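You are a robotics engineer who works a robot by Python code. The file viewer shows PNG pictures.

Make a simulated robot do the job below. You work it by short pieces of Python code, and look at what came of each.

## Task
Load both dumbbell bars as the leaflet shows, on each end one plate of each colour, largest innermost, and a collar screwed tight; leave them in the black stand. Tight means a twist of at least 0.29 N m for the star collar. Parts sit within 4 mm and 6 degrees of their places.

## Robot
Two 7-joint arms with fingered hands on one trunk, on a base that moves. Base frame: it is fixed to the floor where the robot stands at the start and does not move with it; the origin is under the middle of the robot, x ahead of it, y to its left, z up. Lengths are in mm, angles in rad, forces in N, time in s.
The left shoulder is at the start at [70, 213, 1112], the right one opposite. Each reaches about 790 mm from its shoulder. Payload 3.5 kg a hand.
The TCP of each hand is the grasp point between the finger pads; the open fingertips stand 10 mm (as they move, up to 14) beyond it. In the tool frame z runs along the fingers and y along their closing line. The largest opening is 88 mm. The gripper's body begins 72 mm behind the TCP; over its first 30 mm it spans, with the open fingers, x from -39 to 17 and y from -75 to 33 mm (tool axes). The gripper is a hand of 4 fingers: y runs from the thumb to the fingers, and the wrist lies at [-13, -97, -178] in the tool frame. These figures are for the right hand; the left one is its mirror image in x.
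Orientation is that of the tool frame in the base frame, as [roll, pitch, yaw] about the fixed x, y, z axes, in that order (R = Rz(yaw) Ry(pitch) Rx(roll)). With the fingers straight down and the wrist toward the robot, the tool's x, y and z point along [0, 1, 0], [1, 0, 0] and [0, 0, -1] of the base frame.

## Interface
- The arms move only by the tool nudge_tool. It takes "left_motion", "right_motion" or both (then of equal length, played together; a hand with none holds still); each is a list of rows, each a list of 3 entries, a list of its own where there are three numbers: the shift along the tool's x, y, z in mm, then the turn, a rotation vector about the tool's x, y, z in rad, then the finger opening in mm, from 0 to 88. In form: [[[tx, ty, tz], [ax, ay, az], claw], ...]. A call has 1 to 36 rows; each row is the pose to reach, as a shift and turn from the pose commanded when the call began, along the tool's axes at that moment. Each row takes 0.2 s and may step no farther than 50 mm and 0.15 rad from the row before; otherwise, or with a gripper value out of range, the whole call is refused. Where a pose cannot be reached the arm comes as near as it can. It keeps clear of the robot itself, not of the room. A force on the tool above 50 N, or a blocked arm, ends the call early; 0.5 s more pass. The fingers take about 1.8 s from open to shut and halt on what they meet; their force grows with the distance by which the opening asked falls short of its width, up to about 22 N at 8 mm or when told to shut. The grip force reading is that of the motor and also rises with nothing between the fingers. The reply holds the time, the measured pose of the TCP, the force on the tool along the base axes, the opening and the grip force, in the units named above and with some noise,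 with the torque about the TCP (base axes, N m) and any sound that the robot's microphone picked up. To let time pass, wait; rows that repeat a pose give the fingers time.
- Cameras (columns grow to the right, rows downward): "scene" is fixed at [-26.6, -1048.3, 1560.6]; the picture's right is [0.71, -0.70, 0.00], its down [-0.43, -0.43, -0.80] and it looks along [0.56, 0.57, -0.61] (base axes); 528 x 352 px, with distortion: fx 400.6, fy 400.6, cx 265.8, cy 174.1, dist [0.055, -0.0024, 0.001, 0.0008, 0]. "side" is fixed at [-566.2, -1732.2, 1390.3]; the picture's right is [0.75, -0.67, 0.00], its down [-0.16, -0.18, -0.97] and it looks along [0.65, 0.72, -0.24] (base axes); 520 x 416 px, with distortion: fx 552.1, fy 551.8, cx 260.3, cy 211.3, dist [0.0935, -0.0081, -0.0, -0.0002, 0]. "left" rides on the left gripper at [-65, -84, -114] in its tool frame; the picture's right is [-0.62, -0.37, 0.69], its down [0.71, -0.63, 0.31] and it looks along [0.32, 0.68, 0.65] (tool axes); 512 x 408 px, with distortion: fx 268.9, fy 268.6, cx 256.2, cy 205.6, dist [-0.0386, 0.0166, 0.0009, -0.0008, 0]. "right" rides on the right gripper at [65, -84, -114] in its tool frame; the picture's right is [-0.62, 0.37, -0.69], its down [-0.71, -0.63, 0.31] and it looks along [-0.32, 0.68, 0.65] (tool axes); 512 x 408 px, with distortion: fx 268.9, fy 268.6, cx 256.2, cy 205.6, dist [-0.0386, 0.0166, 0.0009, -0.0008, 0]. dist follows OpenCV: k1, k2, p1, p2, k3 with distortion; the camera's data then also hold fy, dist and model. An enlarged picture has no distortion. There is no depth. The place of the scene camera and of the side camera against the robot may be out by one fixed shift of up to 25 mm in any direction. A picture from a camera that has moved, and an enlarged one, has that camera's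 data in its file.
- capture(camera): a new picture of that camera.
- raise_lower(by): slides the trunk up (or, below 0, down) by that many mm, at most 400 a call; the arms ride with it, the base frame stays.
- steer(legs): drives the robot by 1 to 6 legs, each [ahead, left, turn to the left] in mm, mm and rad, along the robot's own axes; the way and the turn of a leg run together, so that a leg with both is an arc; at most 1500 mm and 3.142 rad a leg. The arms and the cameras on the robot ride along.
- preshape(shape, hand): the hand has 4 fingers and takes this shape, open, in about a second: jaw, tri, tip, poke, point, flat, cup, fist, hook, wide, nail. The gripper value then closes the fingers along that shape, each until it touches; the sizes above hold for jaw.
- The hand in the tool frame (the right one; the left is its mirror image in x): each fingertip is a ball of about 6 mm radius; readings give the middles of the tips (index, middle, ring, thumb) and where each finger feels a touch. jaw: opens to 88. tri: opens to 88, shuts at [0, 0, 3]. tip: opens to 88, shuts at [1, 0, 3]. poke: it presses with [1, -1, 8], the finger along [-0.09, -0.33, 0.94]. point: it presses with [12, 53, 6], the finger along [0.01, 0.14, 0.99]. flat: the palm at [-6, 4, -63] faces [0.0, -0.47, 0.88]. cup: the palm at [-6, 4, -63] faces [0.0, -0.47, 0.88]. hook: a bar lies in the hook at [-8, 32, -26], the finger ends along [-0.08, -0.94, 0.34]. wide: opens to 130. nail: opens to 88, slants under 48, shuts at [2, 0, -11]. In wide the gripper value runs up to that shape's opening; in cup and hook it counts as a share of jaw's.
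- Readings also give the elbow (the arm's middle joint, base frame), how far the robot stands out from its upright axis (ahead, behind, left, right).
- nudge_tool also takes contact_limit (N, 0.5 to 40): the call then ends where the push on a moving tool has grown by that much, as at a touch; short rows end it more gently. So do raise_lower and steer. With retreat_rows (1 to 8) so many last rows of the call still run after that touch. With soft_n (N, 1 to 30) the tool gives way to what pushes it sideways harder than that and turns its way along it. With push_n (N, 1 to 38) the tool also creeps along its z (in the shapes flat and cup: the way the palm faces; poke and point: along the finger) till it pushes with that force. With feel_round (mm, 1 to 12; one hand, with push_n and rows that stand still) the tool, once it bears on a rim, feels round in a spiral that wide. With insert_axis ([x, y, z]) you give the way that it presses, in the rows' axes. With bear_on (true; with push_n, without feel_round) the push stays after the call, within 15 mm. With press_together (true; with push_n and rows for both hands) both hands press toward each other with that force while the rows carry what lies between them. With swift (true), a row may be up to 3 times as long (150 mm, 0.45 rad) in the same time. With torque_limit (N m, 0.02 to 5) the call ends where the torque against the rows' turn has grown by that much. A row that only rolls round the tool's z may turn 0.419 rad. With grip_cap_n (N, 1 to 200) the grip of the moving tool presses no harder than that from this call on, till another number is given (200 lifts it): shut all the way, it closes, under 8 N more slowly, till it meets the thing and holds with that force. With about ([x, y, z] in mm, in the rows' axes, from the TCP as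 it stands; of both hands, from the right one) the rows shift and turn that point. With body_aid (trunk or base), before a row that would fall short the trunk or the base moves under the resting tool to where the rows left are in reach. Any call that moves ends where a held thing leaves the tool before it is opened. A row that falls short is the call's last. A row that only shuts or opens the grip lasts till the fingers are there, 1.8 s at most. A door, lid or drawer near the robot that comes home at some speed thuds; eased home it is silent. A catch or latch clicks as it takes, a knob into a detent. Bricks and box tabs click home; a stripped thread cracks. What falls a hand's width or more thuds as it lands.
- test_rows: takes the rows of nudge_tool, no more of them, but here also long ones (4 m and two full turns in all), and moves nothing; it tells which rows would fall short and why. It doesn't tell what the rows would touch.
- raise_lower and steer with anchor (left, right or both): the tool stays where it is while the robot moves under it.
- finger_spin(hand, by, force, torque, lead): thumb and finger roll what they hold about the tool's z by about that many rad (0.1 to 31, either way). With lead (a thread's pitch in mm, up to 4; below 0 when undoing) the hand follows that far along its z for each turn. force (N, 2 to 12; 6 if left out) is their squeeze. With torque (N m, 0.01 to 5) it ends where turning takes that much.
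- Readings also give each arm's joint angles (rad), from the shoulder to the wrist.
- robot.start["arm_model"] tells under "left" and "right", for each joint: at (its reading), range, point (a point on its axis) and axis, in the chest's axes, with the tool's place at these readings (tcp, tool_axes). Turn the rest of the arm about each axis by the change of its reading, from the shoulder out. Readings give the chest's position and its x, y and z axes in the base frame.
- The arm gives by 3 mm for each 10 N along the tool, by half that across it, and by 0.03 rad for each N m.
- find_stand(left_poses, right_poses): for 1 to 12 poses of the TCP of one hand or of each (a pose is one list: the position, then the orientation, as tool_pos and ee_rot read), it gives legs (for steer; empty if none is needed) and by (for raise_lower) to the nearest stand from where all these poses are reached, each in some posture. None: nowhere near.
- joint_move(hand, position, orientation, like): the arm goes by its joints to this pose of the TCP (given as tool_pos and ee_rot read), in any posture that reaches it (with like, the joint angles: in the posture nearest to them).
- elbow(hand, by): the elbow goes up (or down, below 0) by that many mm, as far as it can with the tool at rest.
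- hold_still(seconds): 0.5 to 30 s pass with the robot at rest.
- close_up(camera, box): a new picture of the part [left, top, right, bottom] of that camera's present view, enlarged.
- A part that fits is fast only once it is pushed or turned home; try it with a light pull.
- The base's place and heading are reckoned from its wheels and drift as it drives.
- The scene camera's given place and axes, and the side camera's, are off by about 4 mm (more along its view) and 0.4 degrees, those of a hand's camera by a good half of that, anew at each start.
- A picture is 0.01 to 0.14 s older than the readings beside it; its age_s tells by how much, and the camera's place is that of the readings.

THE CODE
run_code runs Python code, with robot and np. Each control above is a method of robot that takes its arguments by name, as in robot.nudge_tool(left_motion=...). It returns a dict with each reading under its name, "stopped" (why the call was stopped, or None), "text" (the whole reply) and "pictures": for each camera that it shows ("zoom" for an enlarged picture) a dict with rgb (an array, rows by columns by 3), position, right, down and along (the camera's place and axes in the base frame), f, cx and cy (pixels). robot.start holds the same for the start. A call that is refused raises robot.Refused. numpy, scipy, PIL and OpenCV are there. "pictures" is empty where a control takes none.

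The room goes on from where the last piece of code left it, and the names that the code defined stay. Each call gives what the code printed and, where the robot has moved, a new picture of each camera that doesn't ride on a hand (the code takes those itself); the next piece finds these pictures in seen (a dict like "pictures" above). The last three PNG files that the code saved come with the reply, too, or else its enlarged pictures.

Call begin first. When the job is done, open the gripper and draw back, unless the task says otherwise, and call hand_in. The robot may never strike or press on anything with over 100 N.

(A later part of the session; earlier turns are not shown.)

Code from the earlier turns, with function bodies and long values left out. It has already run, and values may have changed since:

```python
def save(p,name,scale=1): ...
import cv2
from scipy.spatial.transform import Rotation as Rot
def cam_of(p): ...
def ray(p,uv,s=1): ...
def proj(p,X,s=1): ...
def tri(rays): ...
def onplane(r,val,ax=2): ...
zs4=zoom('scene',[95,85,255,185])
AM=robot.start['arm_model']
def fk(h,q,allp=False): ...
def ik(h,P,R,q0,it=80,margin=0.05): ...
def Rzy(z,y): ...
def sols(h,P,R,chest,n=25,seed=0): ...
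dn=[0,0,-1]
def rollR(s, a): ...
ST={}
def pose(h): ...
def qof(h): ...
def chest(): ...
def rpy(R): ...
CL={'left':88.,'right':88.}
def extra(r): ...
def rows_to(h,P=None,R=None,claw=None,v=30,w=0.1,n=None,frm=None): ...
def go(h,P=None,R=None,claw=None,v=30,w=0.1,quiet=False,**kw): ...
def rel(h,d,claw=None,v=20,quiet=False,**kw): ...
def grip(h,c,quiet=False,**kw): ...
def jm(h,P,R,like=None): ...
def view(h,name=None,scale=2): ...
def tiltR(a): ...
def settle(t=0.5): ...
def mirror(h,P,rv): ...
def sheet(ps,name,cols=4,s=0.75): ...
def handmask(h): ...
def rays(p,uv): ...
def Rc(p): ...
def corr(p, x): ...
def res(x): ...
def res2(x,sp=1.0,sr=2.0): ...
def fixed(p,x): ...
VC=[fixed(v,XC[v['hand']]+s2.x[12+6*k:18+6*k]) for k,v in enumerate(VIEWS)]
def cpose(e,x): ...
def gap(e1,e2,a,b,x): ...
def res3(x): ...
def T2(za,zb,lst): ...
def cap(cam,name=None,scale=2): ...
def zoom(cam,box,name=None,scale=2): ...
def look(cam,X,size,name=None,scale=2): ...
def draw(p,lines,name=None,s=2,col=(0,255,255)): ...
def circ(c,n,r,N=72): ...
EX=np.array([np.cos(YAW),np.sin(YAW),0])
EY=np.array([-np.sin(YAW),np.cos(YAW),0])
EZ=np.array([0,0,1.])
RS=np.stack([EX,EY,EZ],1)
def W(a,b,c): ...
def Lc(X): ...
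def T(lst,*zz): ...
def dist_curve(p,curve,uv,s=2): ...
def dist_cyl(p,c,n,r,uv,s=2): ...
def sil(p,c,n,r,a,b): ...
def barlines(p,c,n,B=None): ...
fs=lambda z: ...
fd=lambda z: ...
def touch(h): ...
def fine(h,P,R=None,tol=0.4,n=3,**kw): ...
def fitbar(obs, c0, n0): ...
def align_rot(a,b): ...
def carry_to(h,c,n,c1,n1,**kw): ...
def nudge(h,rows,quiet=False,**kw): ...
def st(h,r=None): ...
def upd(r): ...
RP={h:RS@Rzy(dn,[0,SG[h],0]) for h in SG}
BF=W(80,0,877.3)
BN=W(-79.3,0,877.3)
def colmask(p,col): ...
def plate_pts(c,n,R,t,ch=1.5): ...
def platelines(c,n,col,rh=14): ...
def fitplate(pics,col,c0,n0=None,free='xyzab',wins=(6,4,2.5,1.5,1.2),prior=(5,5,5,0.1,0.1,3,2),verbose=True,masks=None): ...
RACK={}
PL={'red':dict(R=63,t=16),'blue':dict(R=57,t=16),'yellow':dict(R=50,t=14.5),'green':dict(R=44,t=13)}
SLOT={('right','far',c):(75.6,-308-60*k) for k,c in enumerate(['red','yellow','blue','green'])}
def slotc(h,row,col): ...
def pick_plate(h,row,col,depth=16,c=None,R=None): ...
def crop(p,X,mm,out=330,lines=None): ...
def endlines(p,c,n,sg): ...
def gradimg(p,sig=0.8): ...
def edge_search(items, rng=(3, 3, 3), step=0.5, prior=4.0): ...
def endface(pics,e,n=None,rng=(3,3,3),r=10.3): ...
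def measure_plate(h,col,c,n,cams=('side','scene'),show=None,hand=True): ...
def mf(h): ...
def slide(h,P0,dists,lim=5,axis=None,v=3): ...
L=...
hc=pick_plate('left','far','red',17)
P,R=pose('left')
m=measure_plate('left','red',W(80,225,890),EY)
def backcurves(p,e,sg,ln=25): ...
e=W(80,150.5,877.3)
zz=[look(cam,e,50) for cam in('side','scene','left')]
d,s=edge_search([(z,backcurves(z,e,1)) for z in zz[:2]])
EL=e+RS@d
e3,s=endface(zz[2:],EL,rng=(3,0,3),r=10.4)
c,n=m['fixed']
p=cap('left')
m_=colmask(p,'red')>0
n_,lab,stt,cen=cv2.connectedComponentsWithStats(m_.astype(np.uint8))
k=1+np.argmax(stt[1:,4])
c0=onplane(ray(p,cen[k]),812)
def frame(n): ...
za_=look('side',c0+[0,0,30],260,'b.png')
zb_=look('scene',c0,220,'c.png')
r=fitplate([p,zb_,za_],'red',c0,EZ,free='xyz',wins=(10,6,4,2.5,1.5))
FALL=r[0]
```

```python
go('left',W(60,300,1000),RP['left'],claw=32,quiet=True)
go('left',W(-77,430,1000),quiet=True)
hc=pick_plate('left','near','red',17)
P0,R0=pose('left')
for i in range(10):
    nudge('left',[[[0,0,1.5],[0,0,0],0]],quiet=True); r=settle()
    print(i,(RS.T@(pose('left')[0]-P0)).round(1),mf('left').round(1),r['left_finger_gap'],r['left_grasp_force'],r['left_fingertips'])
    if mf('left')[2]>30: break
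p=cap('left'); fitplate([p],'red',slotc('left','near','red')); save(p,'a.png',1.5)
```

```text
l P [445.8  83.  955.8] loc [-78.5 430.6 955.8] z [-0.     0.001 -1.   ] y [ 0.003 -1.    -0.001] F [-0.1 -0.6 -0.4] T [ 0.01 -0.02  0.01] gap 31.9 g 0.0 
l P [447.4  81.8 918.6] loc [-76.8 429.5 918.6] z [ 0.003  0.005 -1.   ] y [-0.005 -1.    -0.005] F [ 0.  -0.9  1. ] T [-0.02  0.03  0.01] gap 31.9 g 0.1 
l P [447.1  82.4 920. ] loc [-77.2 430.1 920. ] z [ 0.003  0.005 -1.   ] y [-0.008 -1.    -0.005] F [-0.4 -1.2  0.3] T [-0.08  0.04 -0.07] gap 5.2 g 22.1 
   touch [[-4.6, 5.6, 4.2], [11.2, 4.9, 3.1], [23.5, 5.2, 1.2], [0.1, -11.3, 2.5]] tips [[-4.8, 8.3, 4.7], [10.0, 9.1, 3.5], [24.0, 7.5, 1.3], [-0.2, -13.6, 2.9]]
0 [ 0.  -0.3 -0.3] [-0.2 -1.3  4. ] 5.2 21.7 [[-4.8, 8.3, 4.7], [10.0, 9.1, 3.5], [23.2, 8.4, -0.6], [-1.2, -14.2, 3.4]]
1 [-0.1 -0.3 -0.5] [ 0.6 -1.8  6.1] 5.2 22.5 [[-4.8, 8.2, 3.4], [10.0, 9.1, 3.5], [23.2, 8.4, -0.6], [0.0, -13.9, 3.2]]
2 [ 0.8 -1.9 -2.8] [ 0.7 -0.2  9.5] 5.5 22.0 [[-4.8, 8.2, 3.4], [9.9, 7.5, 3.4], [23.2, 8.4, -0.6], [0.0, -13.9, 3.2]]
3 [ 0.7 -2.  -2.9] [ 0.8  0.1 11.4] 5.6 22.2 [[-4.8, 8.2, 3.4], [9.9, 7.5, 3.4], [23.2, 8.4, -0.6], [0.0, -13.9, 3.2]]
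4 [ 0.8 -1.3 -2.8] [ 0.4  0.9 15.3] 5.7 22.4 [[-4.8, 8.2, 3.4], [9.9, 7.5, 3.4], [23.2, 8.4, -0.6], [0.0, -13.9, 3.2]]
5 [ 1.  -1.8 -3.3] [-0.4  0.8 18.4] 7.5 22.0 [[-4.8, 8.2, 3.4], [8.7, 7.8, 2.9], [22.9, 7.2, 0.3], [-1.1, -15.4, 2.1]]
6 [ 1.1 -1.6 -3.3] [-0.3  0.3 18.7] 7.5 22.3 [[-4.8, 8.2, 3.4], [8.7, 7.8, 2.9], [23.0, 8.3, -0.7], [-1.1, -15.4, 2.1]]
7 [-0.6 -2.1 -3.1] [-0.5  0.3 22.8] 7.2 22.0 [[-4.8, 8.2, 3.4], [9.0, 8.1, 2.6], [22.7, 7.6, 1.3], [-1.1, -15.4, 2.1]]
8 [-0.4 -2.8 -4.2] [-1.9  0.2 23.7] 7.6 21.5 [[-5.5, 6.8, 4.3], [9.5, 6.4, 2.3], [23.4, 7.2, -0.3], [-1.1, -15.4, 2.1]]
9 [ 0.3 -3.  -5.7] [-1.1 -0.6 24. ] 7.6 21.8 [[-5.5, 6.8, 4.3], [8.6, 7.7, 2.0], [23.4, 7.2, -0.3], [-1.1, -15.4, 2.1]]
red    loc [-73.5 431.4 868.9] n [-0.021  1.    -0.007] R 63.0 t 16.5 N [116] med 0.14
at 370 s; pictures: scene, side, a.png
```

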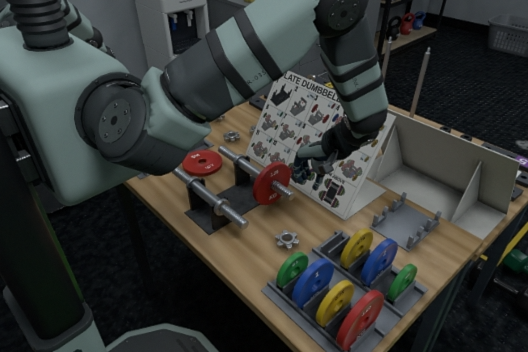

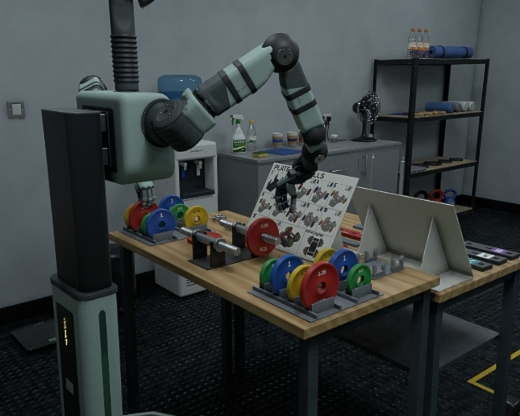

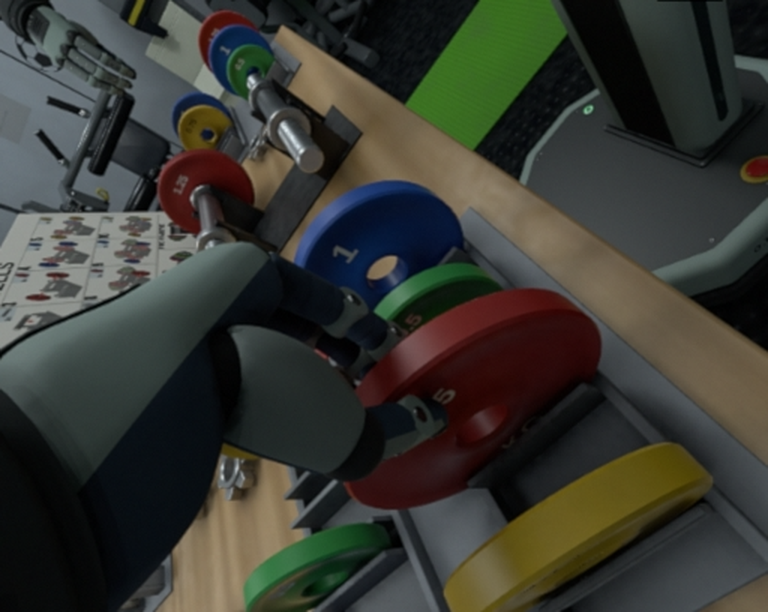

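```python
def inhand(h,col,c=None,n=None,verbose=True):
    P,R=pose(h); hc,hn=HELD[h]; p=cap(h)
    c,n,_,_=fitplate([p],col,P+R@hc,R@hn,verbose=False,wins=(6,4,2.5,1.5,1.2)); HELD[h]=(R.T@(c-P),R.T@n)
    if verbose: print('   t',ST['time_s'],'in hand',HELD[h][0].round(1),HELD[h][1].round(3),'N',len(fitplate.obs[0][1]),'gap',ST[h+'_finger_gap'],'tips x',[t[0] for t in ST[h+'_fingertips']])
    return c,n
HELD={}
nudge('left',[[[0,0,-5*k],[0,0,0],0] for k in(1,2,3)],quiet=True); settle(); print(mf('left'))
P,R=pose('left'); HELD['left']=(R.T@(slotc('left','near','red')-P),R.T@EY); inhand('left','red')
for i in range(3): nudge('left',[[[0,0,-1.5*k],[0,0,0],0] for k in(1,2,3)],quiet=True); settle(); print(mf('left').round(1)); inhand('left','red')
settle(5); inhand('left','red')
for i in range(3):
    rel('left',[0,0,14],v=6,quiet=True); settle(); inhand('left','red'); rel('left',[0,0,-14],v=6,quiet=True); settle(); inhand('left','red')
save(cap('left'),'a.png',1)
```

```text
[ 1.118 -1.45  -0.04 ]
   t 370.9 in hand [ 3.5 -3.4 47. ] [-0.019 -1.     0.012] N 114 gap 7.0 tips x [-5.4, 9.5, 21.8, -0.8]
[ 0.1 -0.8 -6.4]
   t 372.5 in hand [ 1.6 -1.6 48.3] [-0.021 -0.999  0.035] N 118 gap 6.6 tips x [-5.4, 9.5, 21.8, -0.8]
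[ -0.1  -0.5 -12.4]
   t 374.0 in hand [ 2.5 -3.  49.4] [-0.034 -0.999  0.042] N 130 gap 6.6 tips x [-5.4, 8.6, 23.5, -0.8]
[  0.2  -0.4 -12.7]
   t 376.0 in hand [ 1.4 -4.1 48.1] [-0.039 -0.999  0.023] N 140 gap 6.6 tips x [-5.4, 8.6, 23.5, -0.8]
   t 381.0 in hand [ 0.1 -4.5 49.6] [-0.04  -0.999  0.032] N 140 gap 4.4 tips x [-7.0, 8.8, 23.6, -1.1]
   t 382.7 in hand [ 0.7 -1.5 52. ] [-0.08  -0.996  0.036] N 155 gap 5.4 tips x [-4.5, 10.4, 21.9, 0.5]
   t 384.4 in hand [ 0.4 -3.4 50.1] [-0.041 -0.999  0.031] N 139 gap 5.4 tips x [-4.5, 10.1, 22.5, 0.5]
   t 386.0 in hand [ 0.2 -4.5 51.1] [-0.075 -0.997  0.022] N 156 gap 4.6 tips x [-5.5, 10.1, 22.5, -0.2]
   t 387.7 in hand [ 0.7 -2.9 51.4] [-0.04  -0.999  0.032] N 137 gap 4.6 tips x [-5.3, 10.1, 22.5, 0.1]
   t 389.3 in hand [-2.   0.3 51.5] [-0.078 -0.996  0.039] N 155 gap 4.6 tips x [-5.3, 8.4, 23.4, -2.2]
   t 391.0 in hand [-0.9 -2.9 52.2] [-0.037 -0.999  0.029] N 133 gap 4.7 tips x [-5.3, 8.4, 23.4, -2.2]
at 391 s; pictures: scene, side, a.png
```

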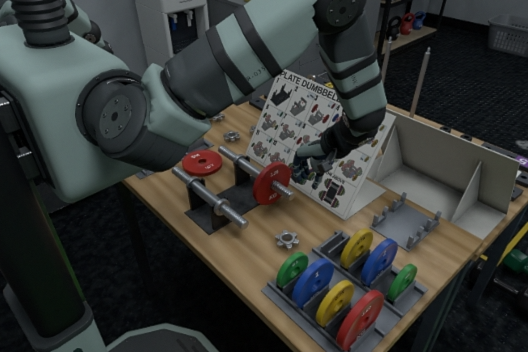

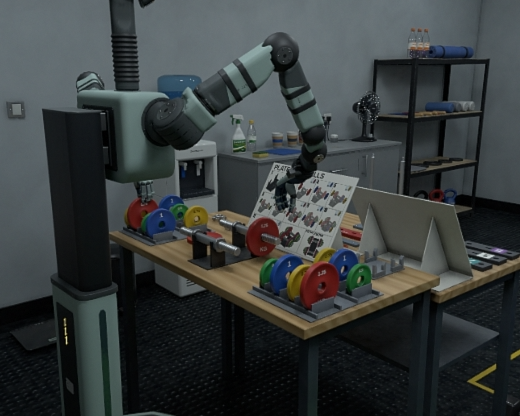

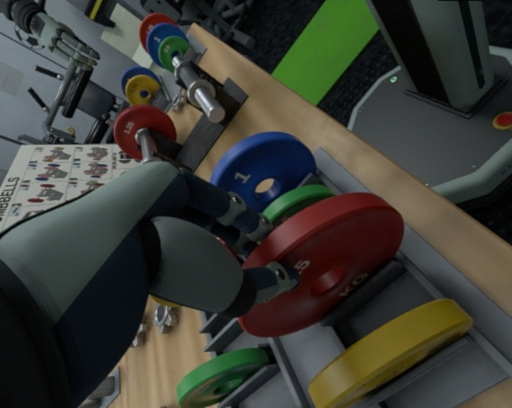

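```python
r=rel('left',[0,0,-14],v=2,contact_limit=8); settle(); print(mf('left'))
r=rel('left',[0,0,-3],v=1.5,quiet=True); settle(); print(mf('left'))
grip('left',30); rel('left',[0,0,70],v=10,quiet=True)
go('left',W(45,260,1000),quiet=True)
Rw=RS@tiltR(0)
go('left',W(45,211,960),Rw,quiet=True)
r=upd(robot.preshape(shape='wide',hand='left')); print(r['left_finger_gap'],r['left_fingertips'])
grip('left',130); r=settle(); print(r['left_finger_gap'],r['left_fingertips'],qof('left'))
go('left',W(45,209,865),Rw,v=12); settle()
P,R=pose('left'); tips=[[P+R@np.array(t)] for t in ST['left_fingertips']]
p=cap('left'); r=fitplate([p],'red',FALL,EZ,free='xy'); draw(p,platelines(r[0],EZ,'red')+tips,'a.png')
za_=look('side',FALL+[0,0,50],260); draw(za_,tips,'b.png')
```

```text
l P [444.4  81.6 921.9] loc [-79.8 429.2 921.9] z [ 0.002  0.002 -1.   ] y [-0.009 -1.    -0.002] F [ 1.4 -1.2 -9.6] T [-0.09 -0.01 -0.04] gap 4.7 g 21.8 STOP stopped in row 10 (left hand): the force on the tool changed by as much as was asked; the 
[ 1.365 -1.158 -9.57 ]
[ 2.887 -0.738 -4.18 ]
l P [446.6  81.5 921.2] loc [-77.6 429.2 921.2] z [ 0.002  0.006 -1.   ] y [-0.005 -1.    -0.006] F [-0.4  0.4 -1. ] T [0.01 0.01 0.01] gap 31.1 g 0.0 
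127.8 [[-4.3, 69.1, -11.0], [10.6, 68.9, -10.5], [23.1, 68.3, -11.1], [1.6, -70.1, -11.2]]
l P [ 557.9 -142.1  958. ] loc [ 43.8 210.9 958. ] z [-0.001 -0.003 -1.   ] y [ 1.     0.    -0.001] F [ 0.6 -0.3  0.4] T [-0.02  0.01  0.03] gap 129.9 g 0.1 
129.9 [[-5.8, 70.2, -12.3], [10.4, 70.8, -10.9], [22.8, 70.9, -13.4], [-0.4, -70.9, -12.5]] [ 2.121  0.719  0.48   2.26   0.524  0.682 -0.421]
l P [ 558.1 -143.3  862.8] loc [ 44.1 209.7 862.8] z [ 0.     0.004 -1.   ] y [ 1.    -0.001  0.   ] F [-0.4  1.2  0.1] T [-0.03  0.    0.01] gap 129.9 g 0.1 
red    loc [ 43.9 209.7 808.6] n [0. 0. 1.] R 63.0 t 16.5 N [148] med 0.58
at 414 s; pictures: scene, side, a.png, b.png
```

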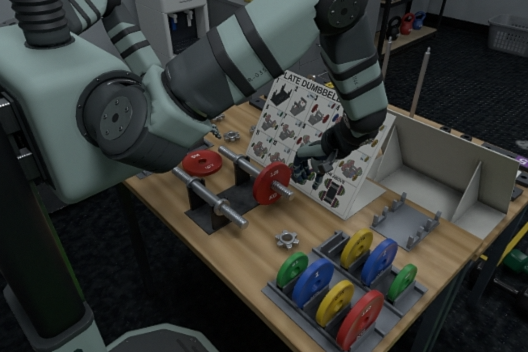

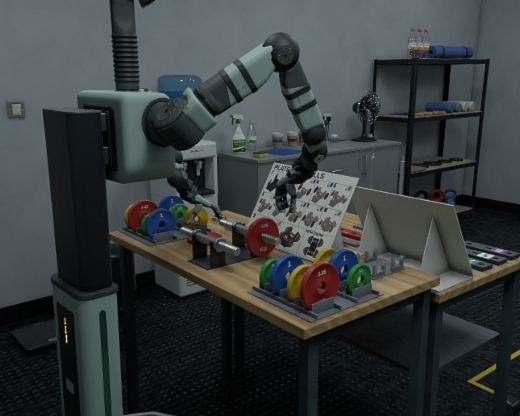

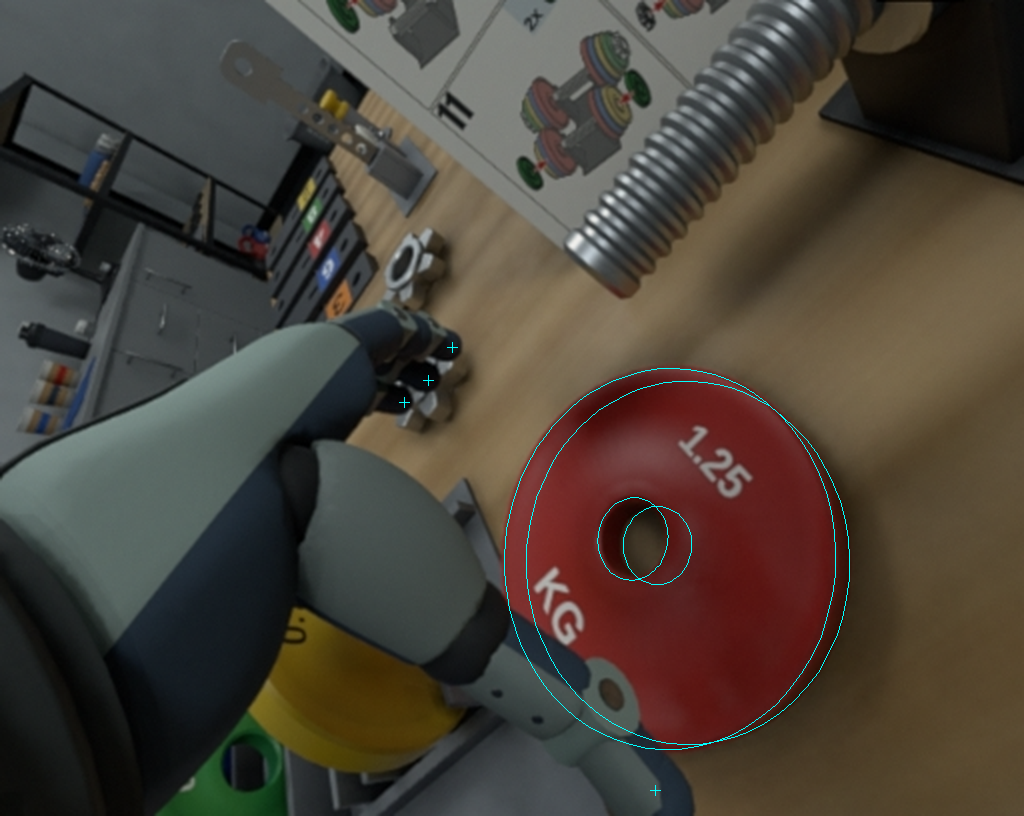

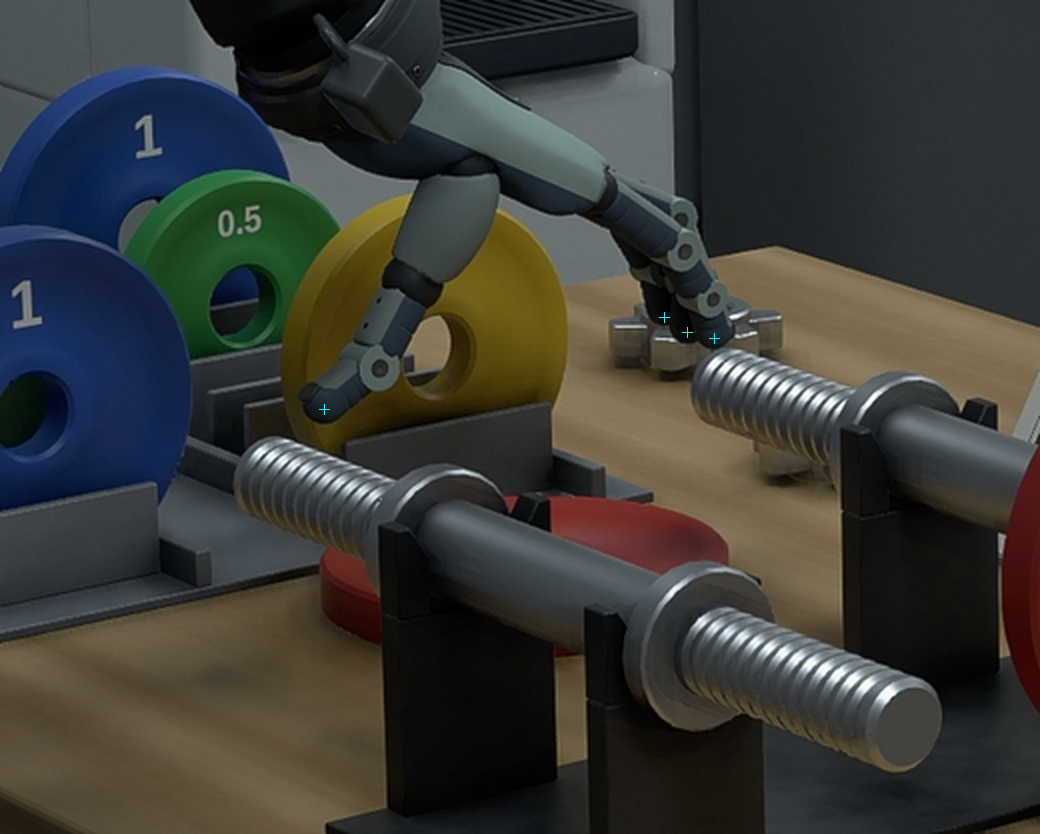

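```python
go('left',W(45,211,930),Rw,v=15,quiet=True)
r=upd(robot.preshape(shape='tip',hand='left')); print(r['left_finger_gap'],r['left_fingertips'])
grip('left',62,quiet=True); r=settle(); print(r['left_finger_gap'],r['left_fingertips'],qof('left'))
za_=look('side',pose('left')[0]+[0,0,40],200,'a.png')
C,RC=chest()
def track(h,path,q0,C,RC=np.eye(3)):
    q=np.array(q0); out=[]; lo,hi=np.array(AM[h]['range']).T
    for P,R in path:
        q,e=ik(h,RC.T@(P-C),RC.T@R,q,60); out.append((e,min((q-lo).min(),(hi-q).min()),q.copy()))
    return out
def pathF(c,psi,ths):
    u=np.cos(psi)*EX+np.sin(psi)*EY; R0=Rzy(dn,u); piv=c+u*63; piv[2]=800.5; P0=c-u*38; P0[2]=811; ax=np.cross(EZ,u)
    return [(piv+Rot.from_rotvec(ax*t).apply(P0-piv),Rot.from_rotvec(ax*t).as_matrix()@R0) for t in ths]
for cz in (1265,1150):
  for psi in (0.8,1.2,1.57):
    pa=pathF(FALL,psi,np.linspace(0,1.57,8)); Cc=np.array([C[0],C[1],cz]); best=None
    for s in sols('left',*pa[0],Cc,10):
        t=track('left',pa,s[1],Cc); sc=(max(a[0] for a in t),min(a[1] for a in t))
        if best is None or (sc[0]<0.003,sc[1])>(best[0][0]<0.003,best[0][1]): best=(sc,t[0][2],t[-1][2])
    print(cz,psi,best)
```

```text
88.0 [[-0.6, 50.4, 1.6], [8.1, -2.7, -37.8], [20.8, -5.6, -42.7], [-1.6, -52.6, 0.7]]
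61.3 [[0.1, 37.4, 2.7], [7.1, -3.1, -38.7], [20.6, -6.1, -47.7], [-0.3, -38.5, 1.8]] [ 2.021  0.712  0.478  2.204  0.449  0.721 -0.485]
1265 0.8 ((np.float64(0.206123153749236), np.float64(0.08455830803175823)), array([1.4  , 0.227, 0.856, 1.755, 1.382, 0.75 , 0.939]), array([ 1.278,  0.395,  0.5  ,  0.385, -0.008, -1.773,  0.45 ]))
1265 1.2 ((np.float64(0.00020000959702858563), np.float64(0.11636181415385938)), array([1.466, 0.017, 0.742, 1.542, 1.35 , 0.334, 1.249]), array([ 1.254,  0.494,  0.673,  0.4  ,  0.488, -1.649,  0.193]))
1265 1.57 ((np.float64(9.036736444694286e-05), np.float64(0.2280047869010604)), array([ 1.509, -0.146,  0.572,  1.314,  1.238, -0.098,  1.443]), array([ 1.438,  0.975,  0.775,  1.188,  0.163, -1.069,  0.656]))
1150 0.8 ((np.float64(0.018535529443189553), np.float64(0.050000000000000044)), array([1.821, 0.175, 0.791, 2.117, 1.399, 0.454, 1.147]), array([ 1.465,  0.396,  0.465,  0.356, -0.062, -1.957,  0.579]))
1150 1.2 ((np.float64(8.57664420791686e-05), np.float64(0.05853919842832678)), array([1.822, 0.053, 0.795, 1.89 , 1.408, 0.123, 1.36 ]), array([ 1.698,  0.634,  0.591,  0.869,  0.865, -1.546, -0.003]))
1150 1.57 ((np.float64(0.000968229017362475), np.float64(0.05045784042710366)), array([ 1.801, -0.018,  0.772,  1.634,  1.416, -0.158,  1.47 ]), array([ 1.809,  1.145,  0.837,  1.441,  0.67 , -1.033,  0.505]))
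at 418 s; pictures: scene, side, a.png
```

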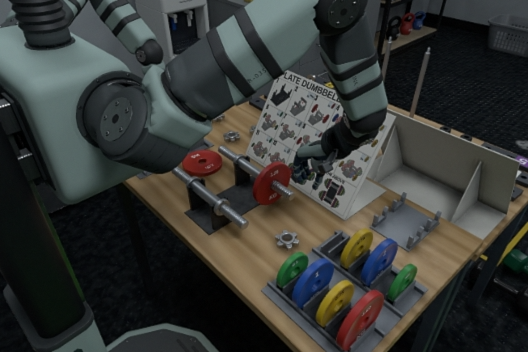

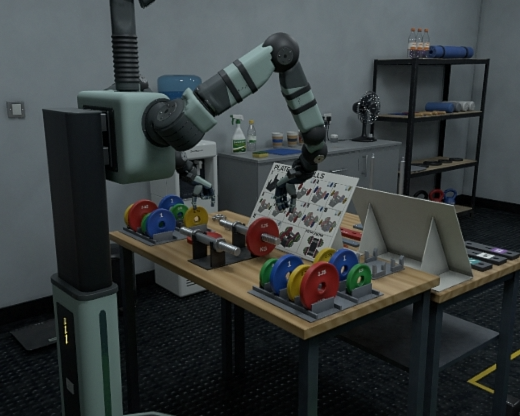

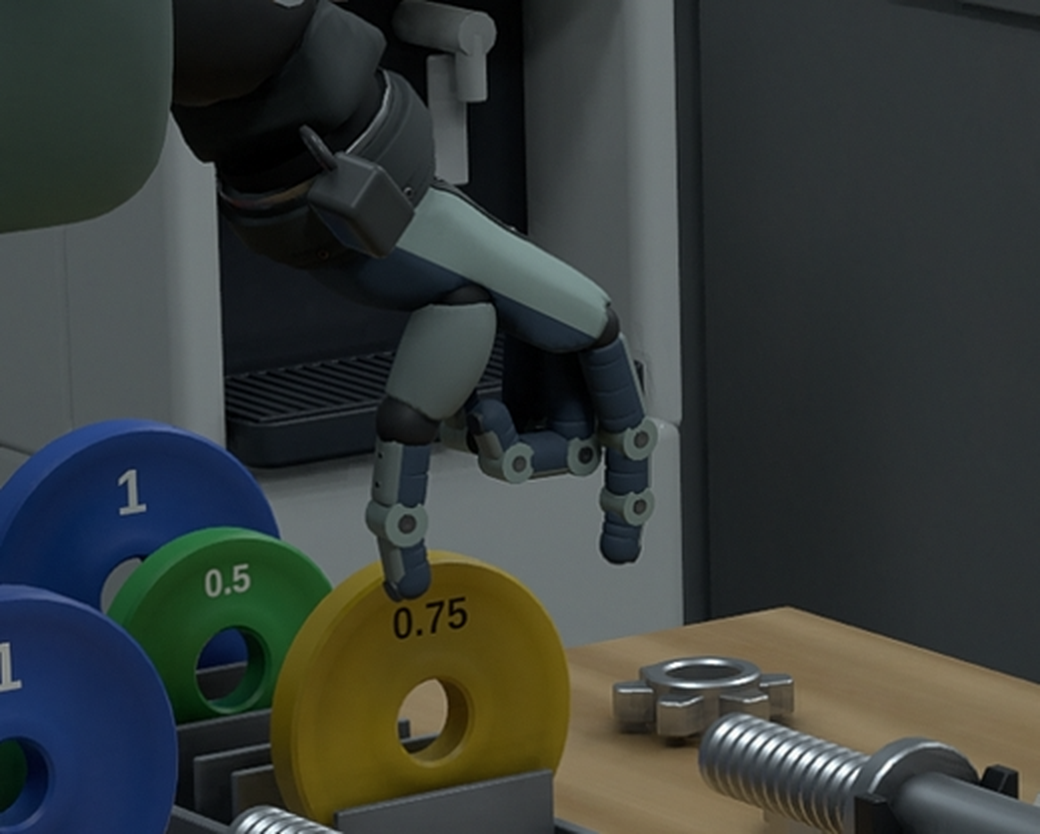

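```python
cF=W(44.6,210.5,808.6)
G=cF-37.5*EX; G[2]=811
go('left',G+[0,0,32],Rw,v=15,quiet=True); settle(); fine('left',G+[0,0,24],Rw,tol=0.7)
r=go('left',G-[0,0,4],Rw,v=3,contact_limit=3); settle(); st('left'); print(ST.get('left_touch'),ST['left_fingertips'])
p=cap('left'); draw(p,platelines(cF,EZ,'red'),'a.png',1.5)
```

```text
l P [ 521.7 -141.4  835.2] loc [  7.7 210.  835.2] z [ 0.006 -0.004 -1.   ] y [1.    0.    0.006] F [-0.8  0.5  0.2] T [ 0.03 -0.03 -0.04] gap 61.5 g 0.0 
l P [ 520.8 -140.   810. ] loc [  6.7 211.3 810. ] z [-0.003  0.005 -1.   ] y [ 1.     0.002 -0.003] F [-0.3  0.3  0.4] T [ 0.02 -0.03  0.01] gap 61.7 g 0.0 STOP stopped in row 13 (left hand): the force on the tool changed by as much as was asked; the 
l P [ 519.5 -140.1  809.3] loc [  5.4 211.2 809.3] z [-0.003  0.005 -1.   ] y [ 1.     0.001 -0.003] F [ 0.1 -0.5  1. ] T [0.02 0.   0.02] gap 61.7 g 0.0 
[[-3.6, 41.5, 9.2], None, None, None] [[0.1, 37.4, 2.7], [7.1, -3.1, -38.7], [20.6, -6.1, -47.7], [-0.3, -38.5, 1.8]]
at 428 s; pictures: scene, side, a.png
```

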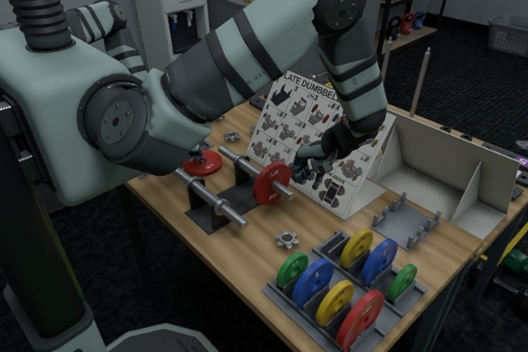

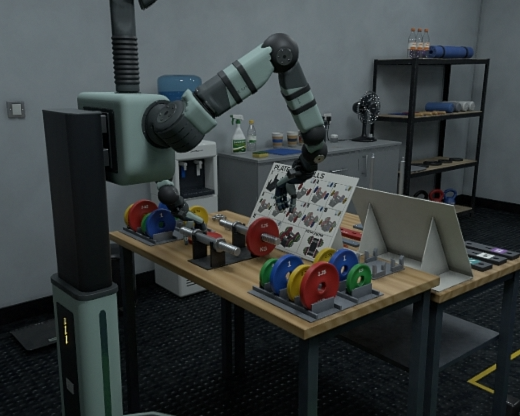

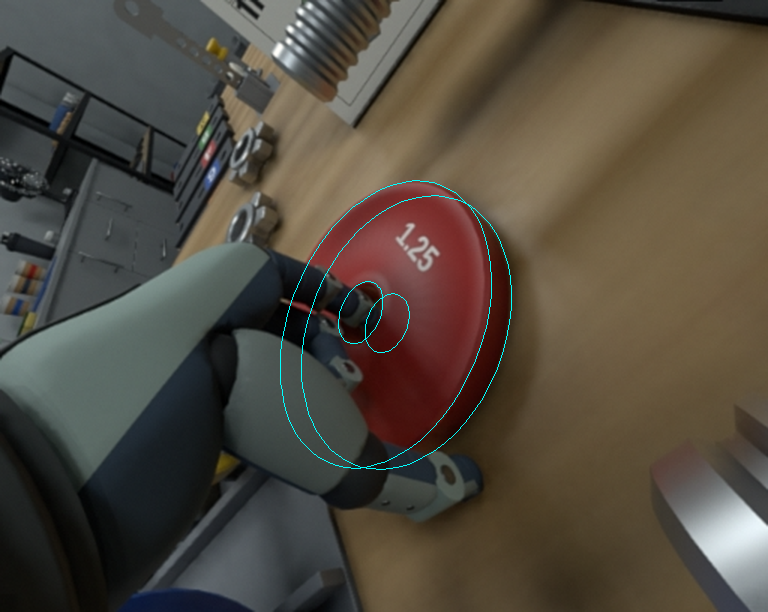

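```python
rel('left',[0,0,1],v=2,quiet=True); grip('left',0); r=settle(); print(r.get('left_touch'),r['left_fingertips'],mf('left'))
r=rel('left',-26*EX-12*EY+[0,0,1],v=3,contact_limit=14); r=settle(); print(r.get('left_touch'),r['left_fingertips'],mf('left'))
p=cap('left'); r=fitplate([p],'red',cF-26*EX-12*EY,EZ,free='xy'); cF=r[0]
z=look('side',p['position'],160); draw(z,[[p['position']]],'a.png'); draw(p,platelines(cF,EZ,'red'),'b.png',1.5)
```

```text
l P [ 519.8 -140.4  809.4] loc [  5.7 210.9 809.4] z [-0.004  0.005 -1.   ] y [ 1.     0.001 -0.004] F [-1.2  0.2  0.2] T [-0.01 -0.03  0.02] gap 50.7 g 1.0 
[[-0.5, 26.3, 3.8], None, None, [0.1, -24.4, 2.2]] [[-0.1, 29.6, 2.5], [7.0, -3.0, -42.2], [20.7, -6.2, -49.3], [0.3, -28.6, 1.4]] [-0.292  0.047  0.36 ]
l P [ 497.4 -150.9  810.2] loc [-16.2 199.4 810.2] z [-0.002  0.006 -1.   ] y [ 1.     0.007 -0.002] F [ 3.5  0.9 -0.4] T [ 0.03 -0.01  0.04] gap 39.7 g 22.0 
[[0.5, 26.8, 2.8], None, None, [-0.3, -24.2, 2.2]] [[1.1, 29.6, 2.8], [6.8, -2.2, -49.7], [20.3, -4.9, -55.1], [-0.5, -26.7, 2.1]] [3.112 1.985 0.02 ]
red    loc [ 19.4 201.  808.6] n [0. 0. 1.] R 63.0 t 16.5 N [77] med 0.33
at 433 s; pictures: scene, side, a.png, b.png
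```

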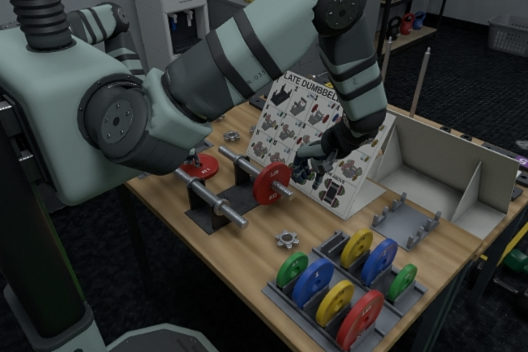

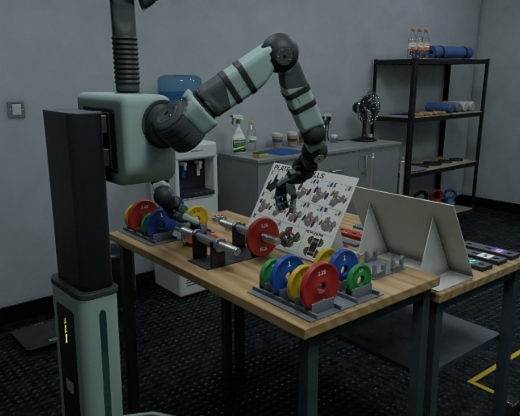

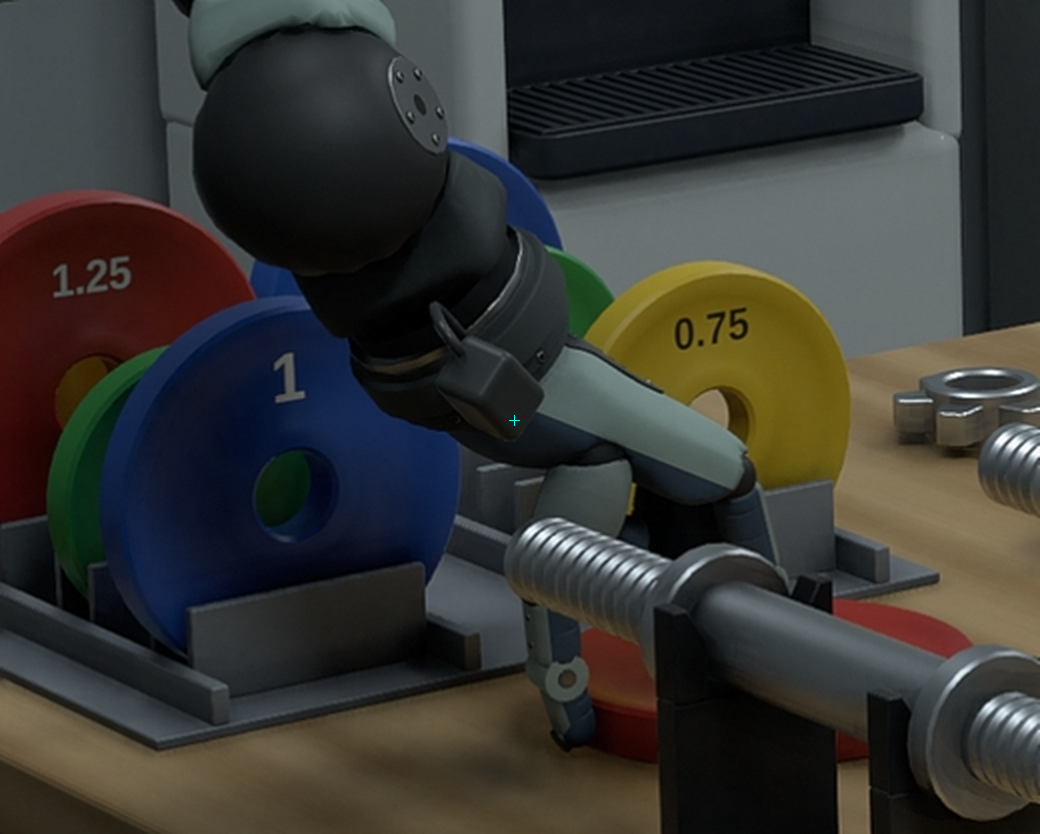

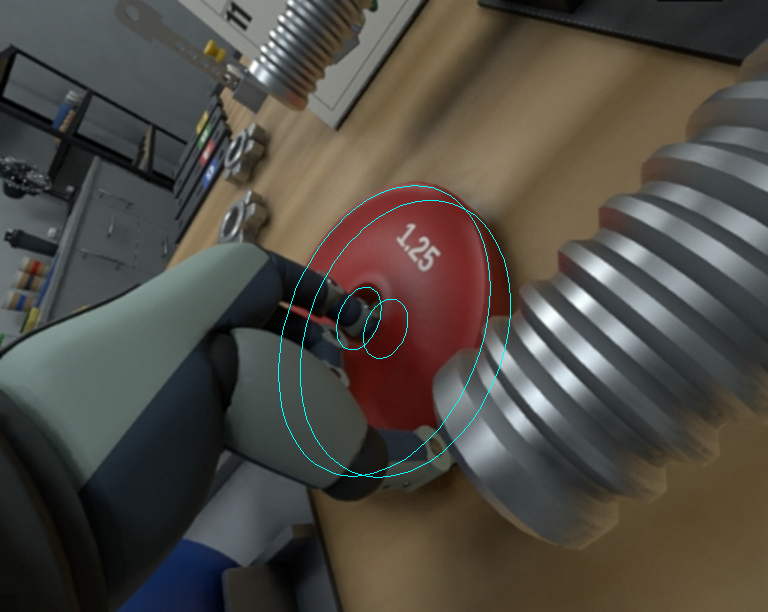

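```python
cF=pose('left')[0]+38.5*EX; cF[2]=808.6; print(Lc(cF))
grip('left',62,quiet=True); rel('left',[0,0,45],v=8,quiet=True)
R1=Rzy(dn,EY); G=cF-37.5*EY; G[2]=810
print(robot.test_rows(left_motion=rows_to('left',G+[0,0,50],R1))['text'].split('left fingertips')[0])
go('left',G+[0,0,50],R1,w=0.08); settle(); print(qof('left'),ST['left_elbow'])
def path_rows(h,path,claw=None):
    P0,R0=pose(h); c=CL[h] if claw is None else claw
    return [[(R0.T@(P-P0)).tolist(),Rot.from_matrix(R0.T@R).as_rotvec().tolist(),float(c)] for P,R in path]
pa=pathF(cF,np.pi/2,np.linspace(0,1.57,12))
print(robot.test_rows(left_motion=path_rows('left',pa))['text'].split('left fingertips')[0])
p=cap('left'); r=fitplate([p],'red',cF,EZ,free='xy'); draw(p,platelines(r[0],EZ,'red'),'a.png',1.5)
```

```text
[ 22.32  199.267 808.6  ]
every row is in reach

l P [ 535.3 -191.6  860. ] loc [ 23.5 160.5 860. ] z [-0.002  0.002 -1.   ] y [-0.004  1.     0.002] F [0.4 0.7 0.1] T [-0.02 -0.01  0.01] gap 62.4 g 0.0 
[ 1.693 -0.131  0.613  1.607  1.244 -0.145  1.614] [477.1, -201.8, 1275.8]
every row is in reach

red    loc [ 25.  200.5 808.6] n [0. 0. 1.] R 63.0 t 16.5 N [75] med 0.46
at 443 s; pictures: scene, side, a.png
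```

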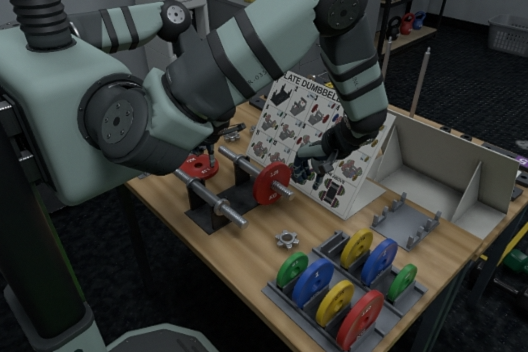

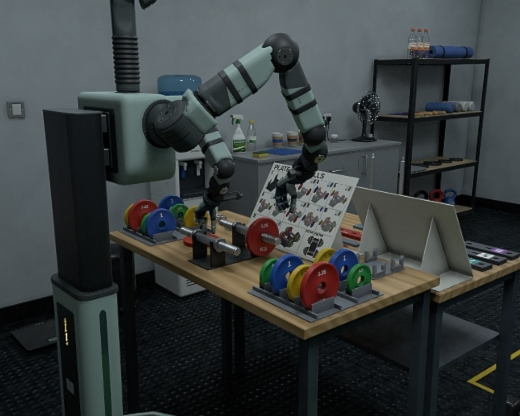

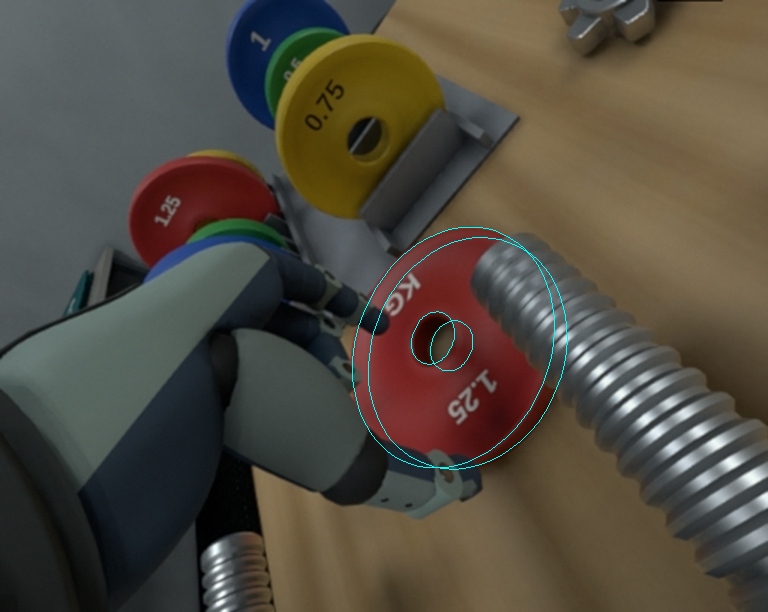

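```python
cF=W(23.7,199.8,808.6); G=cF-37.5*EY; G[2]=810
fine('left',G+[0,0,24],R1,tol=0.7)
r=go('left',G-[0,0,4],R1,v=3,contact_limit=3); settle()
P,R=pose('left'); print(P[2]); 
grip('left',0,quiet=True); r=settle(2.5); st('left'); print(r.get('left_touch'),r['left_fingertips'],mf('left'))
Pg,Rg=pose('left'); cF=Pg+38.5*EY; cF[2]=808.6; piv=cF+61.5*EY; piv[2]=800.4
def tiltpose(t,dz=0): Q=Rot.from_rotvec(-EX*t).as_matrix(); return piv+Q@(Pg-piv)+[0,0,dz],Q@Rg
r=nudge('left',path_rows('left',[tiltpose(t) for t in np.linspace(0,0.44,17)[1:]]),contact_limit=20); r=settle(); print(r.get('left_touch'),r['left_fingertips'],mf('left'))
z=look('scene',cF+[0,0,50],220,'a.png',1.5); z=look('side',cF+[0,0,50],220,'b.png',1.5)
```

```text
l P [ 536.1 -189.7  833.6] loc [ 24.3 162.4 833.6] z [ 0.002 -0.001 -1.   ] y [-0.004  1.    -0.001] F [ 0.   0.2 -0.2] T [0.03 0.05 0.03] gap 62.4 g 0.1 
l P [ 533.7 -190.6  809. ] loc [ 21.9 161.4 809. ] z [ 0.001 -0.001 -1.   ] y [ 0.006  1.    -0.001] F [-0.5 -0.1  1.7] T [0.01 0.   0.01] gap 62.0 g 0.1 STOP stopped in row 12 (left hand): the force on the tool changed by as much as was asked; the 
809.0
l P [ 532.3 -189.9  810. ] loc [ 20.5 162.  810. ] z [-0.002  0.002 -1.   ] y [0.004 1.    0.002] F [-2.   1.4  3.3] T [ 0.13 -0.01  0.05] gap 39.7 g 22.4 
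[[-1.0, 26.1, 3.2], None, None, [-0.8, -24.9, 2.2]] [[-0.3, 26.2, 3.9], [7.4, -1.5, -48.7], [21.7, -4.0, -54.9], [-0.7, -28.9, 2.1]] [-0.931  0.207  2.86 ]
l P [ 535.  -175.9  850.7] loc [ 22.5 176.1 850.7] z [-0.001 -0.423 -0.906] y [ 0.005  0.906 -0.423] F [-0.2 -1.2 -6.1] T [ 0.11 -0.02 -0.02] gap 39.0 g 21.7 
[[-1.3, 24.6, 3.1], None, None, [-2.0, -26.1, 3.6]] [[-2.8, 26.5, 4.0], [7.4, -1.5, -48.7], [21.7, -4.0, -54.9], [-1.8, -28.9, 2.8]] [ 0.174 -0.943 -6.14 ]
at 458 s; pictures: scene, side, a.png, b.png
```

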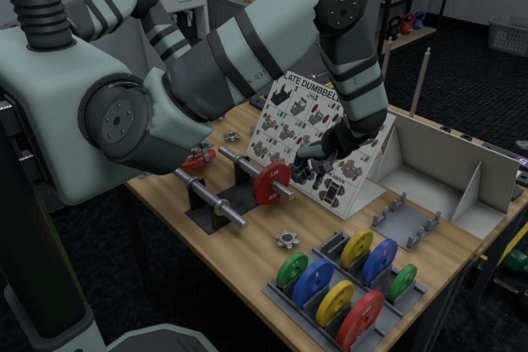

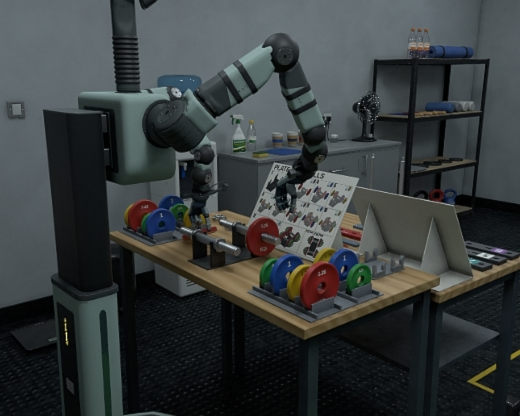

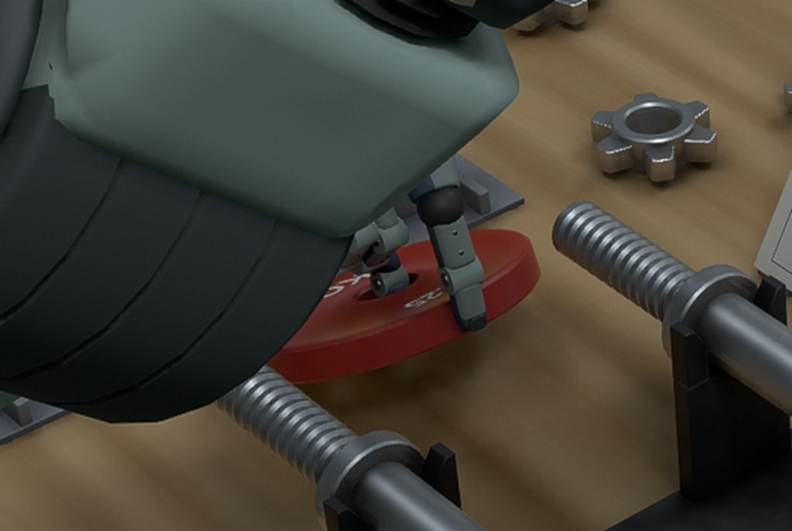

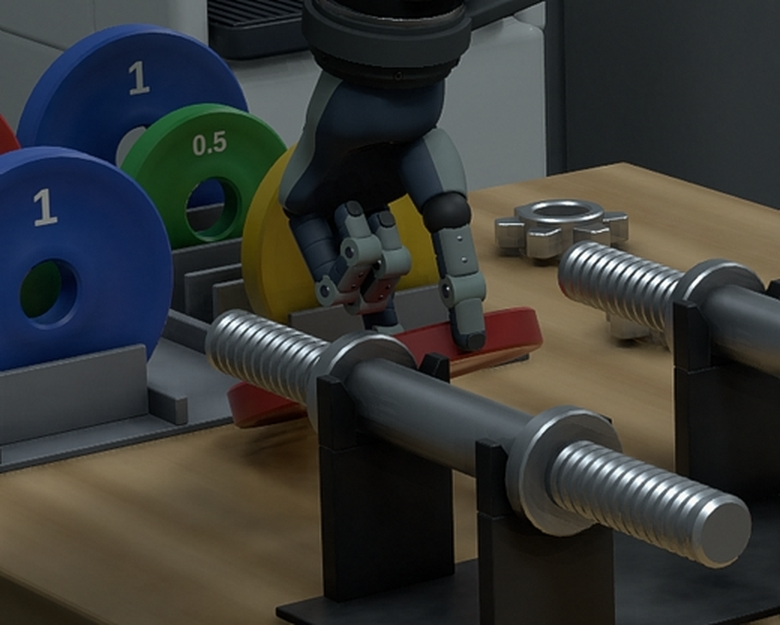

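```python
r=nudge('left',path_rows('left',[tiltpose(t) for t in np.linspace(0.44,1.0,19)[1:]]),contact_limit=20); r=settle(); print(r.get('left_touch'),r['left_fingertips'],mf('left'))
P,R=pose('left'); Q=R@Rg.T; c=P+Q@(cF-Pg); n=Q@EZ; print(Lc(c),RS.T@n)
z1=look('scene',c,220); z2=look('side',c,220); p=cap('left')
c,n,_,_=fitplate([z1,z2,p],'red',c,n,prior=(5,5,5,.3,.3,1,1),wins=(9,6,4,2.5,1.5))
sheet([crop(z,c,200,500,platelines(c,n,'red')) for z in(z1,z2,p)],'a.png',3,1)
```

```text
l P [ 535.1 -137.1  889. ] loc [ 20.8 214.9 889. ] z [-0.001 -0.845 -0.535] y [ 0.009  0.535 -0.845] F [-0.4 -2.8  0.5] T [ 0.07 -0.07 -0.05] gap 39.0 g 21.8 
[[-1.6, 23.9, 3.1], None, None, [-3.4, -26.1, 3.4]] [[-2.8, 26.5, 4.0], [7.4, -1.5, -48.7], [21.7, -4.0, -54.9], [-2.7, -29.4, 3.3]] [ 0.136 -4.038  0.07 ]
[ 20.947 234.231 855.687] [-0.001  0.846  0.533]
red    loc [ 21.8 231.7 858.8] n [-0.056  0.825  0.563] R 63.0 t 16.5 N [69, 117, 99] med 0.26
at 462 s; pictures: scene, side, a.png
```

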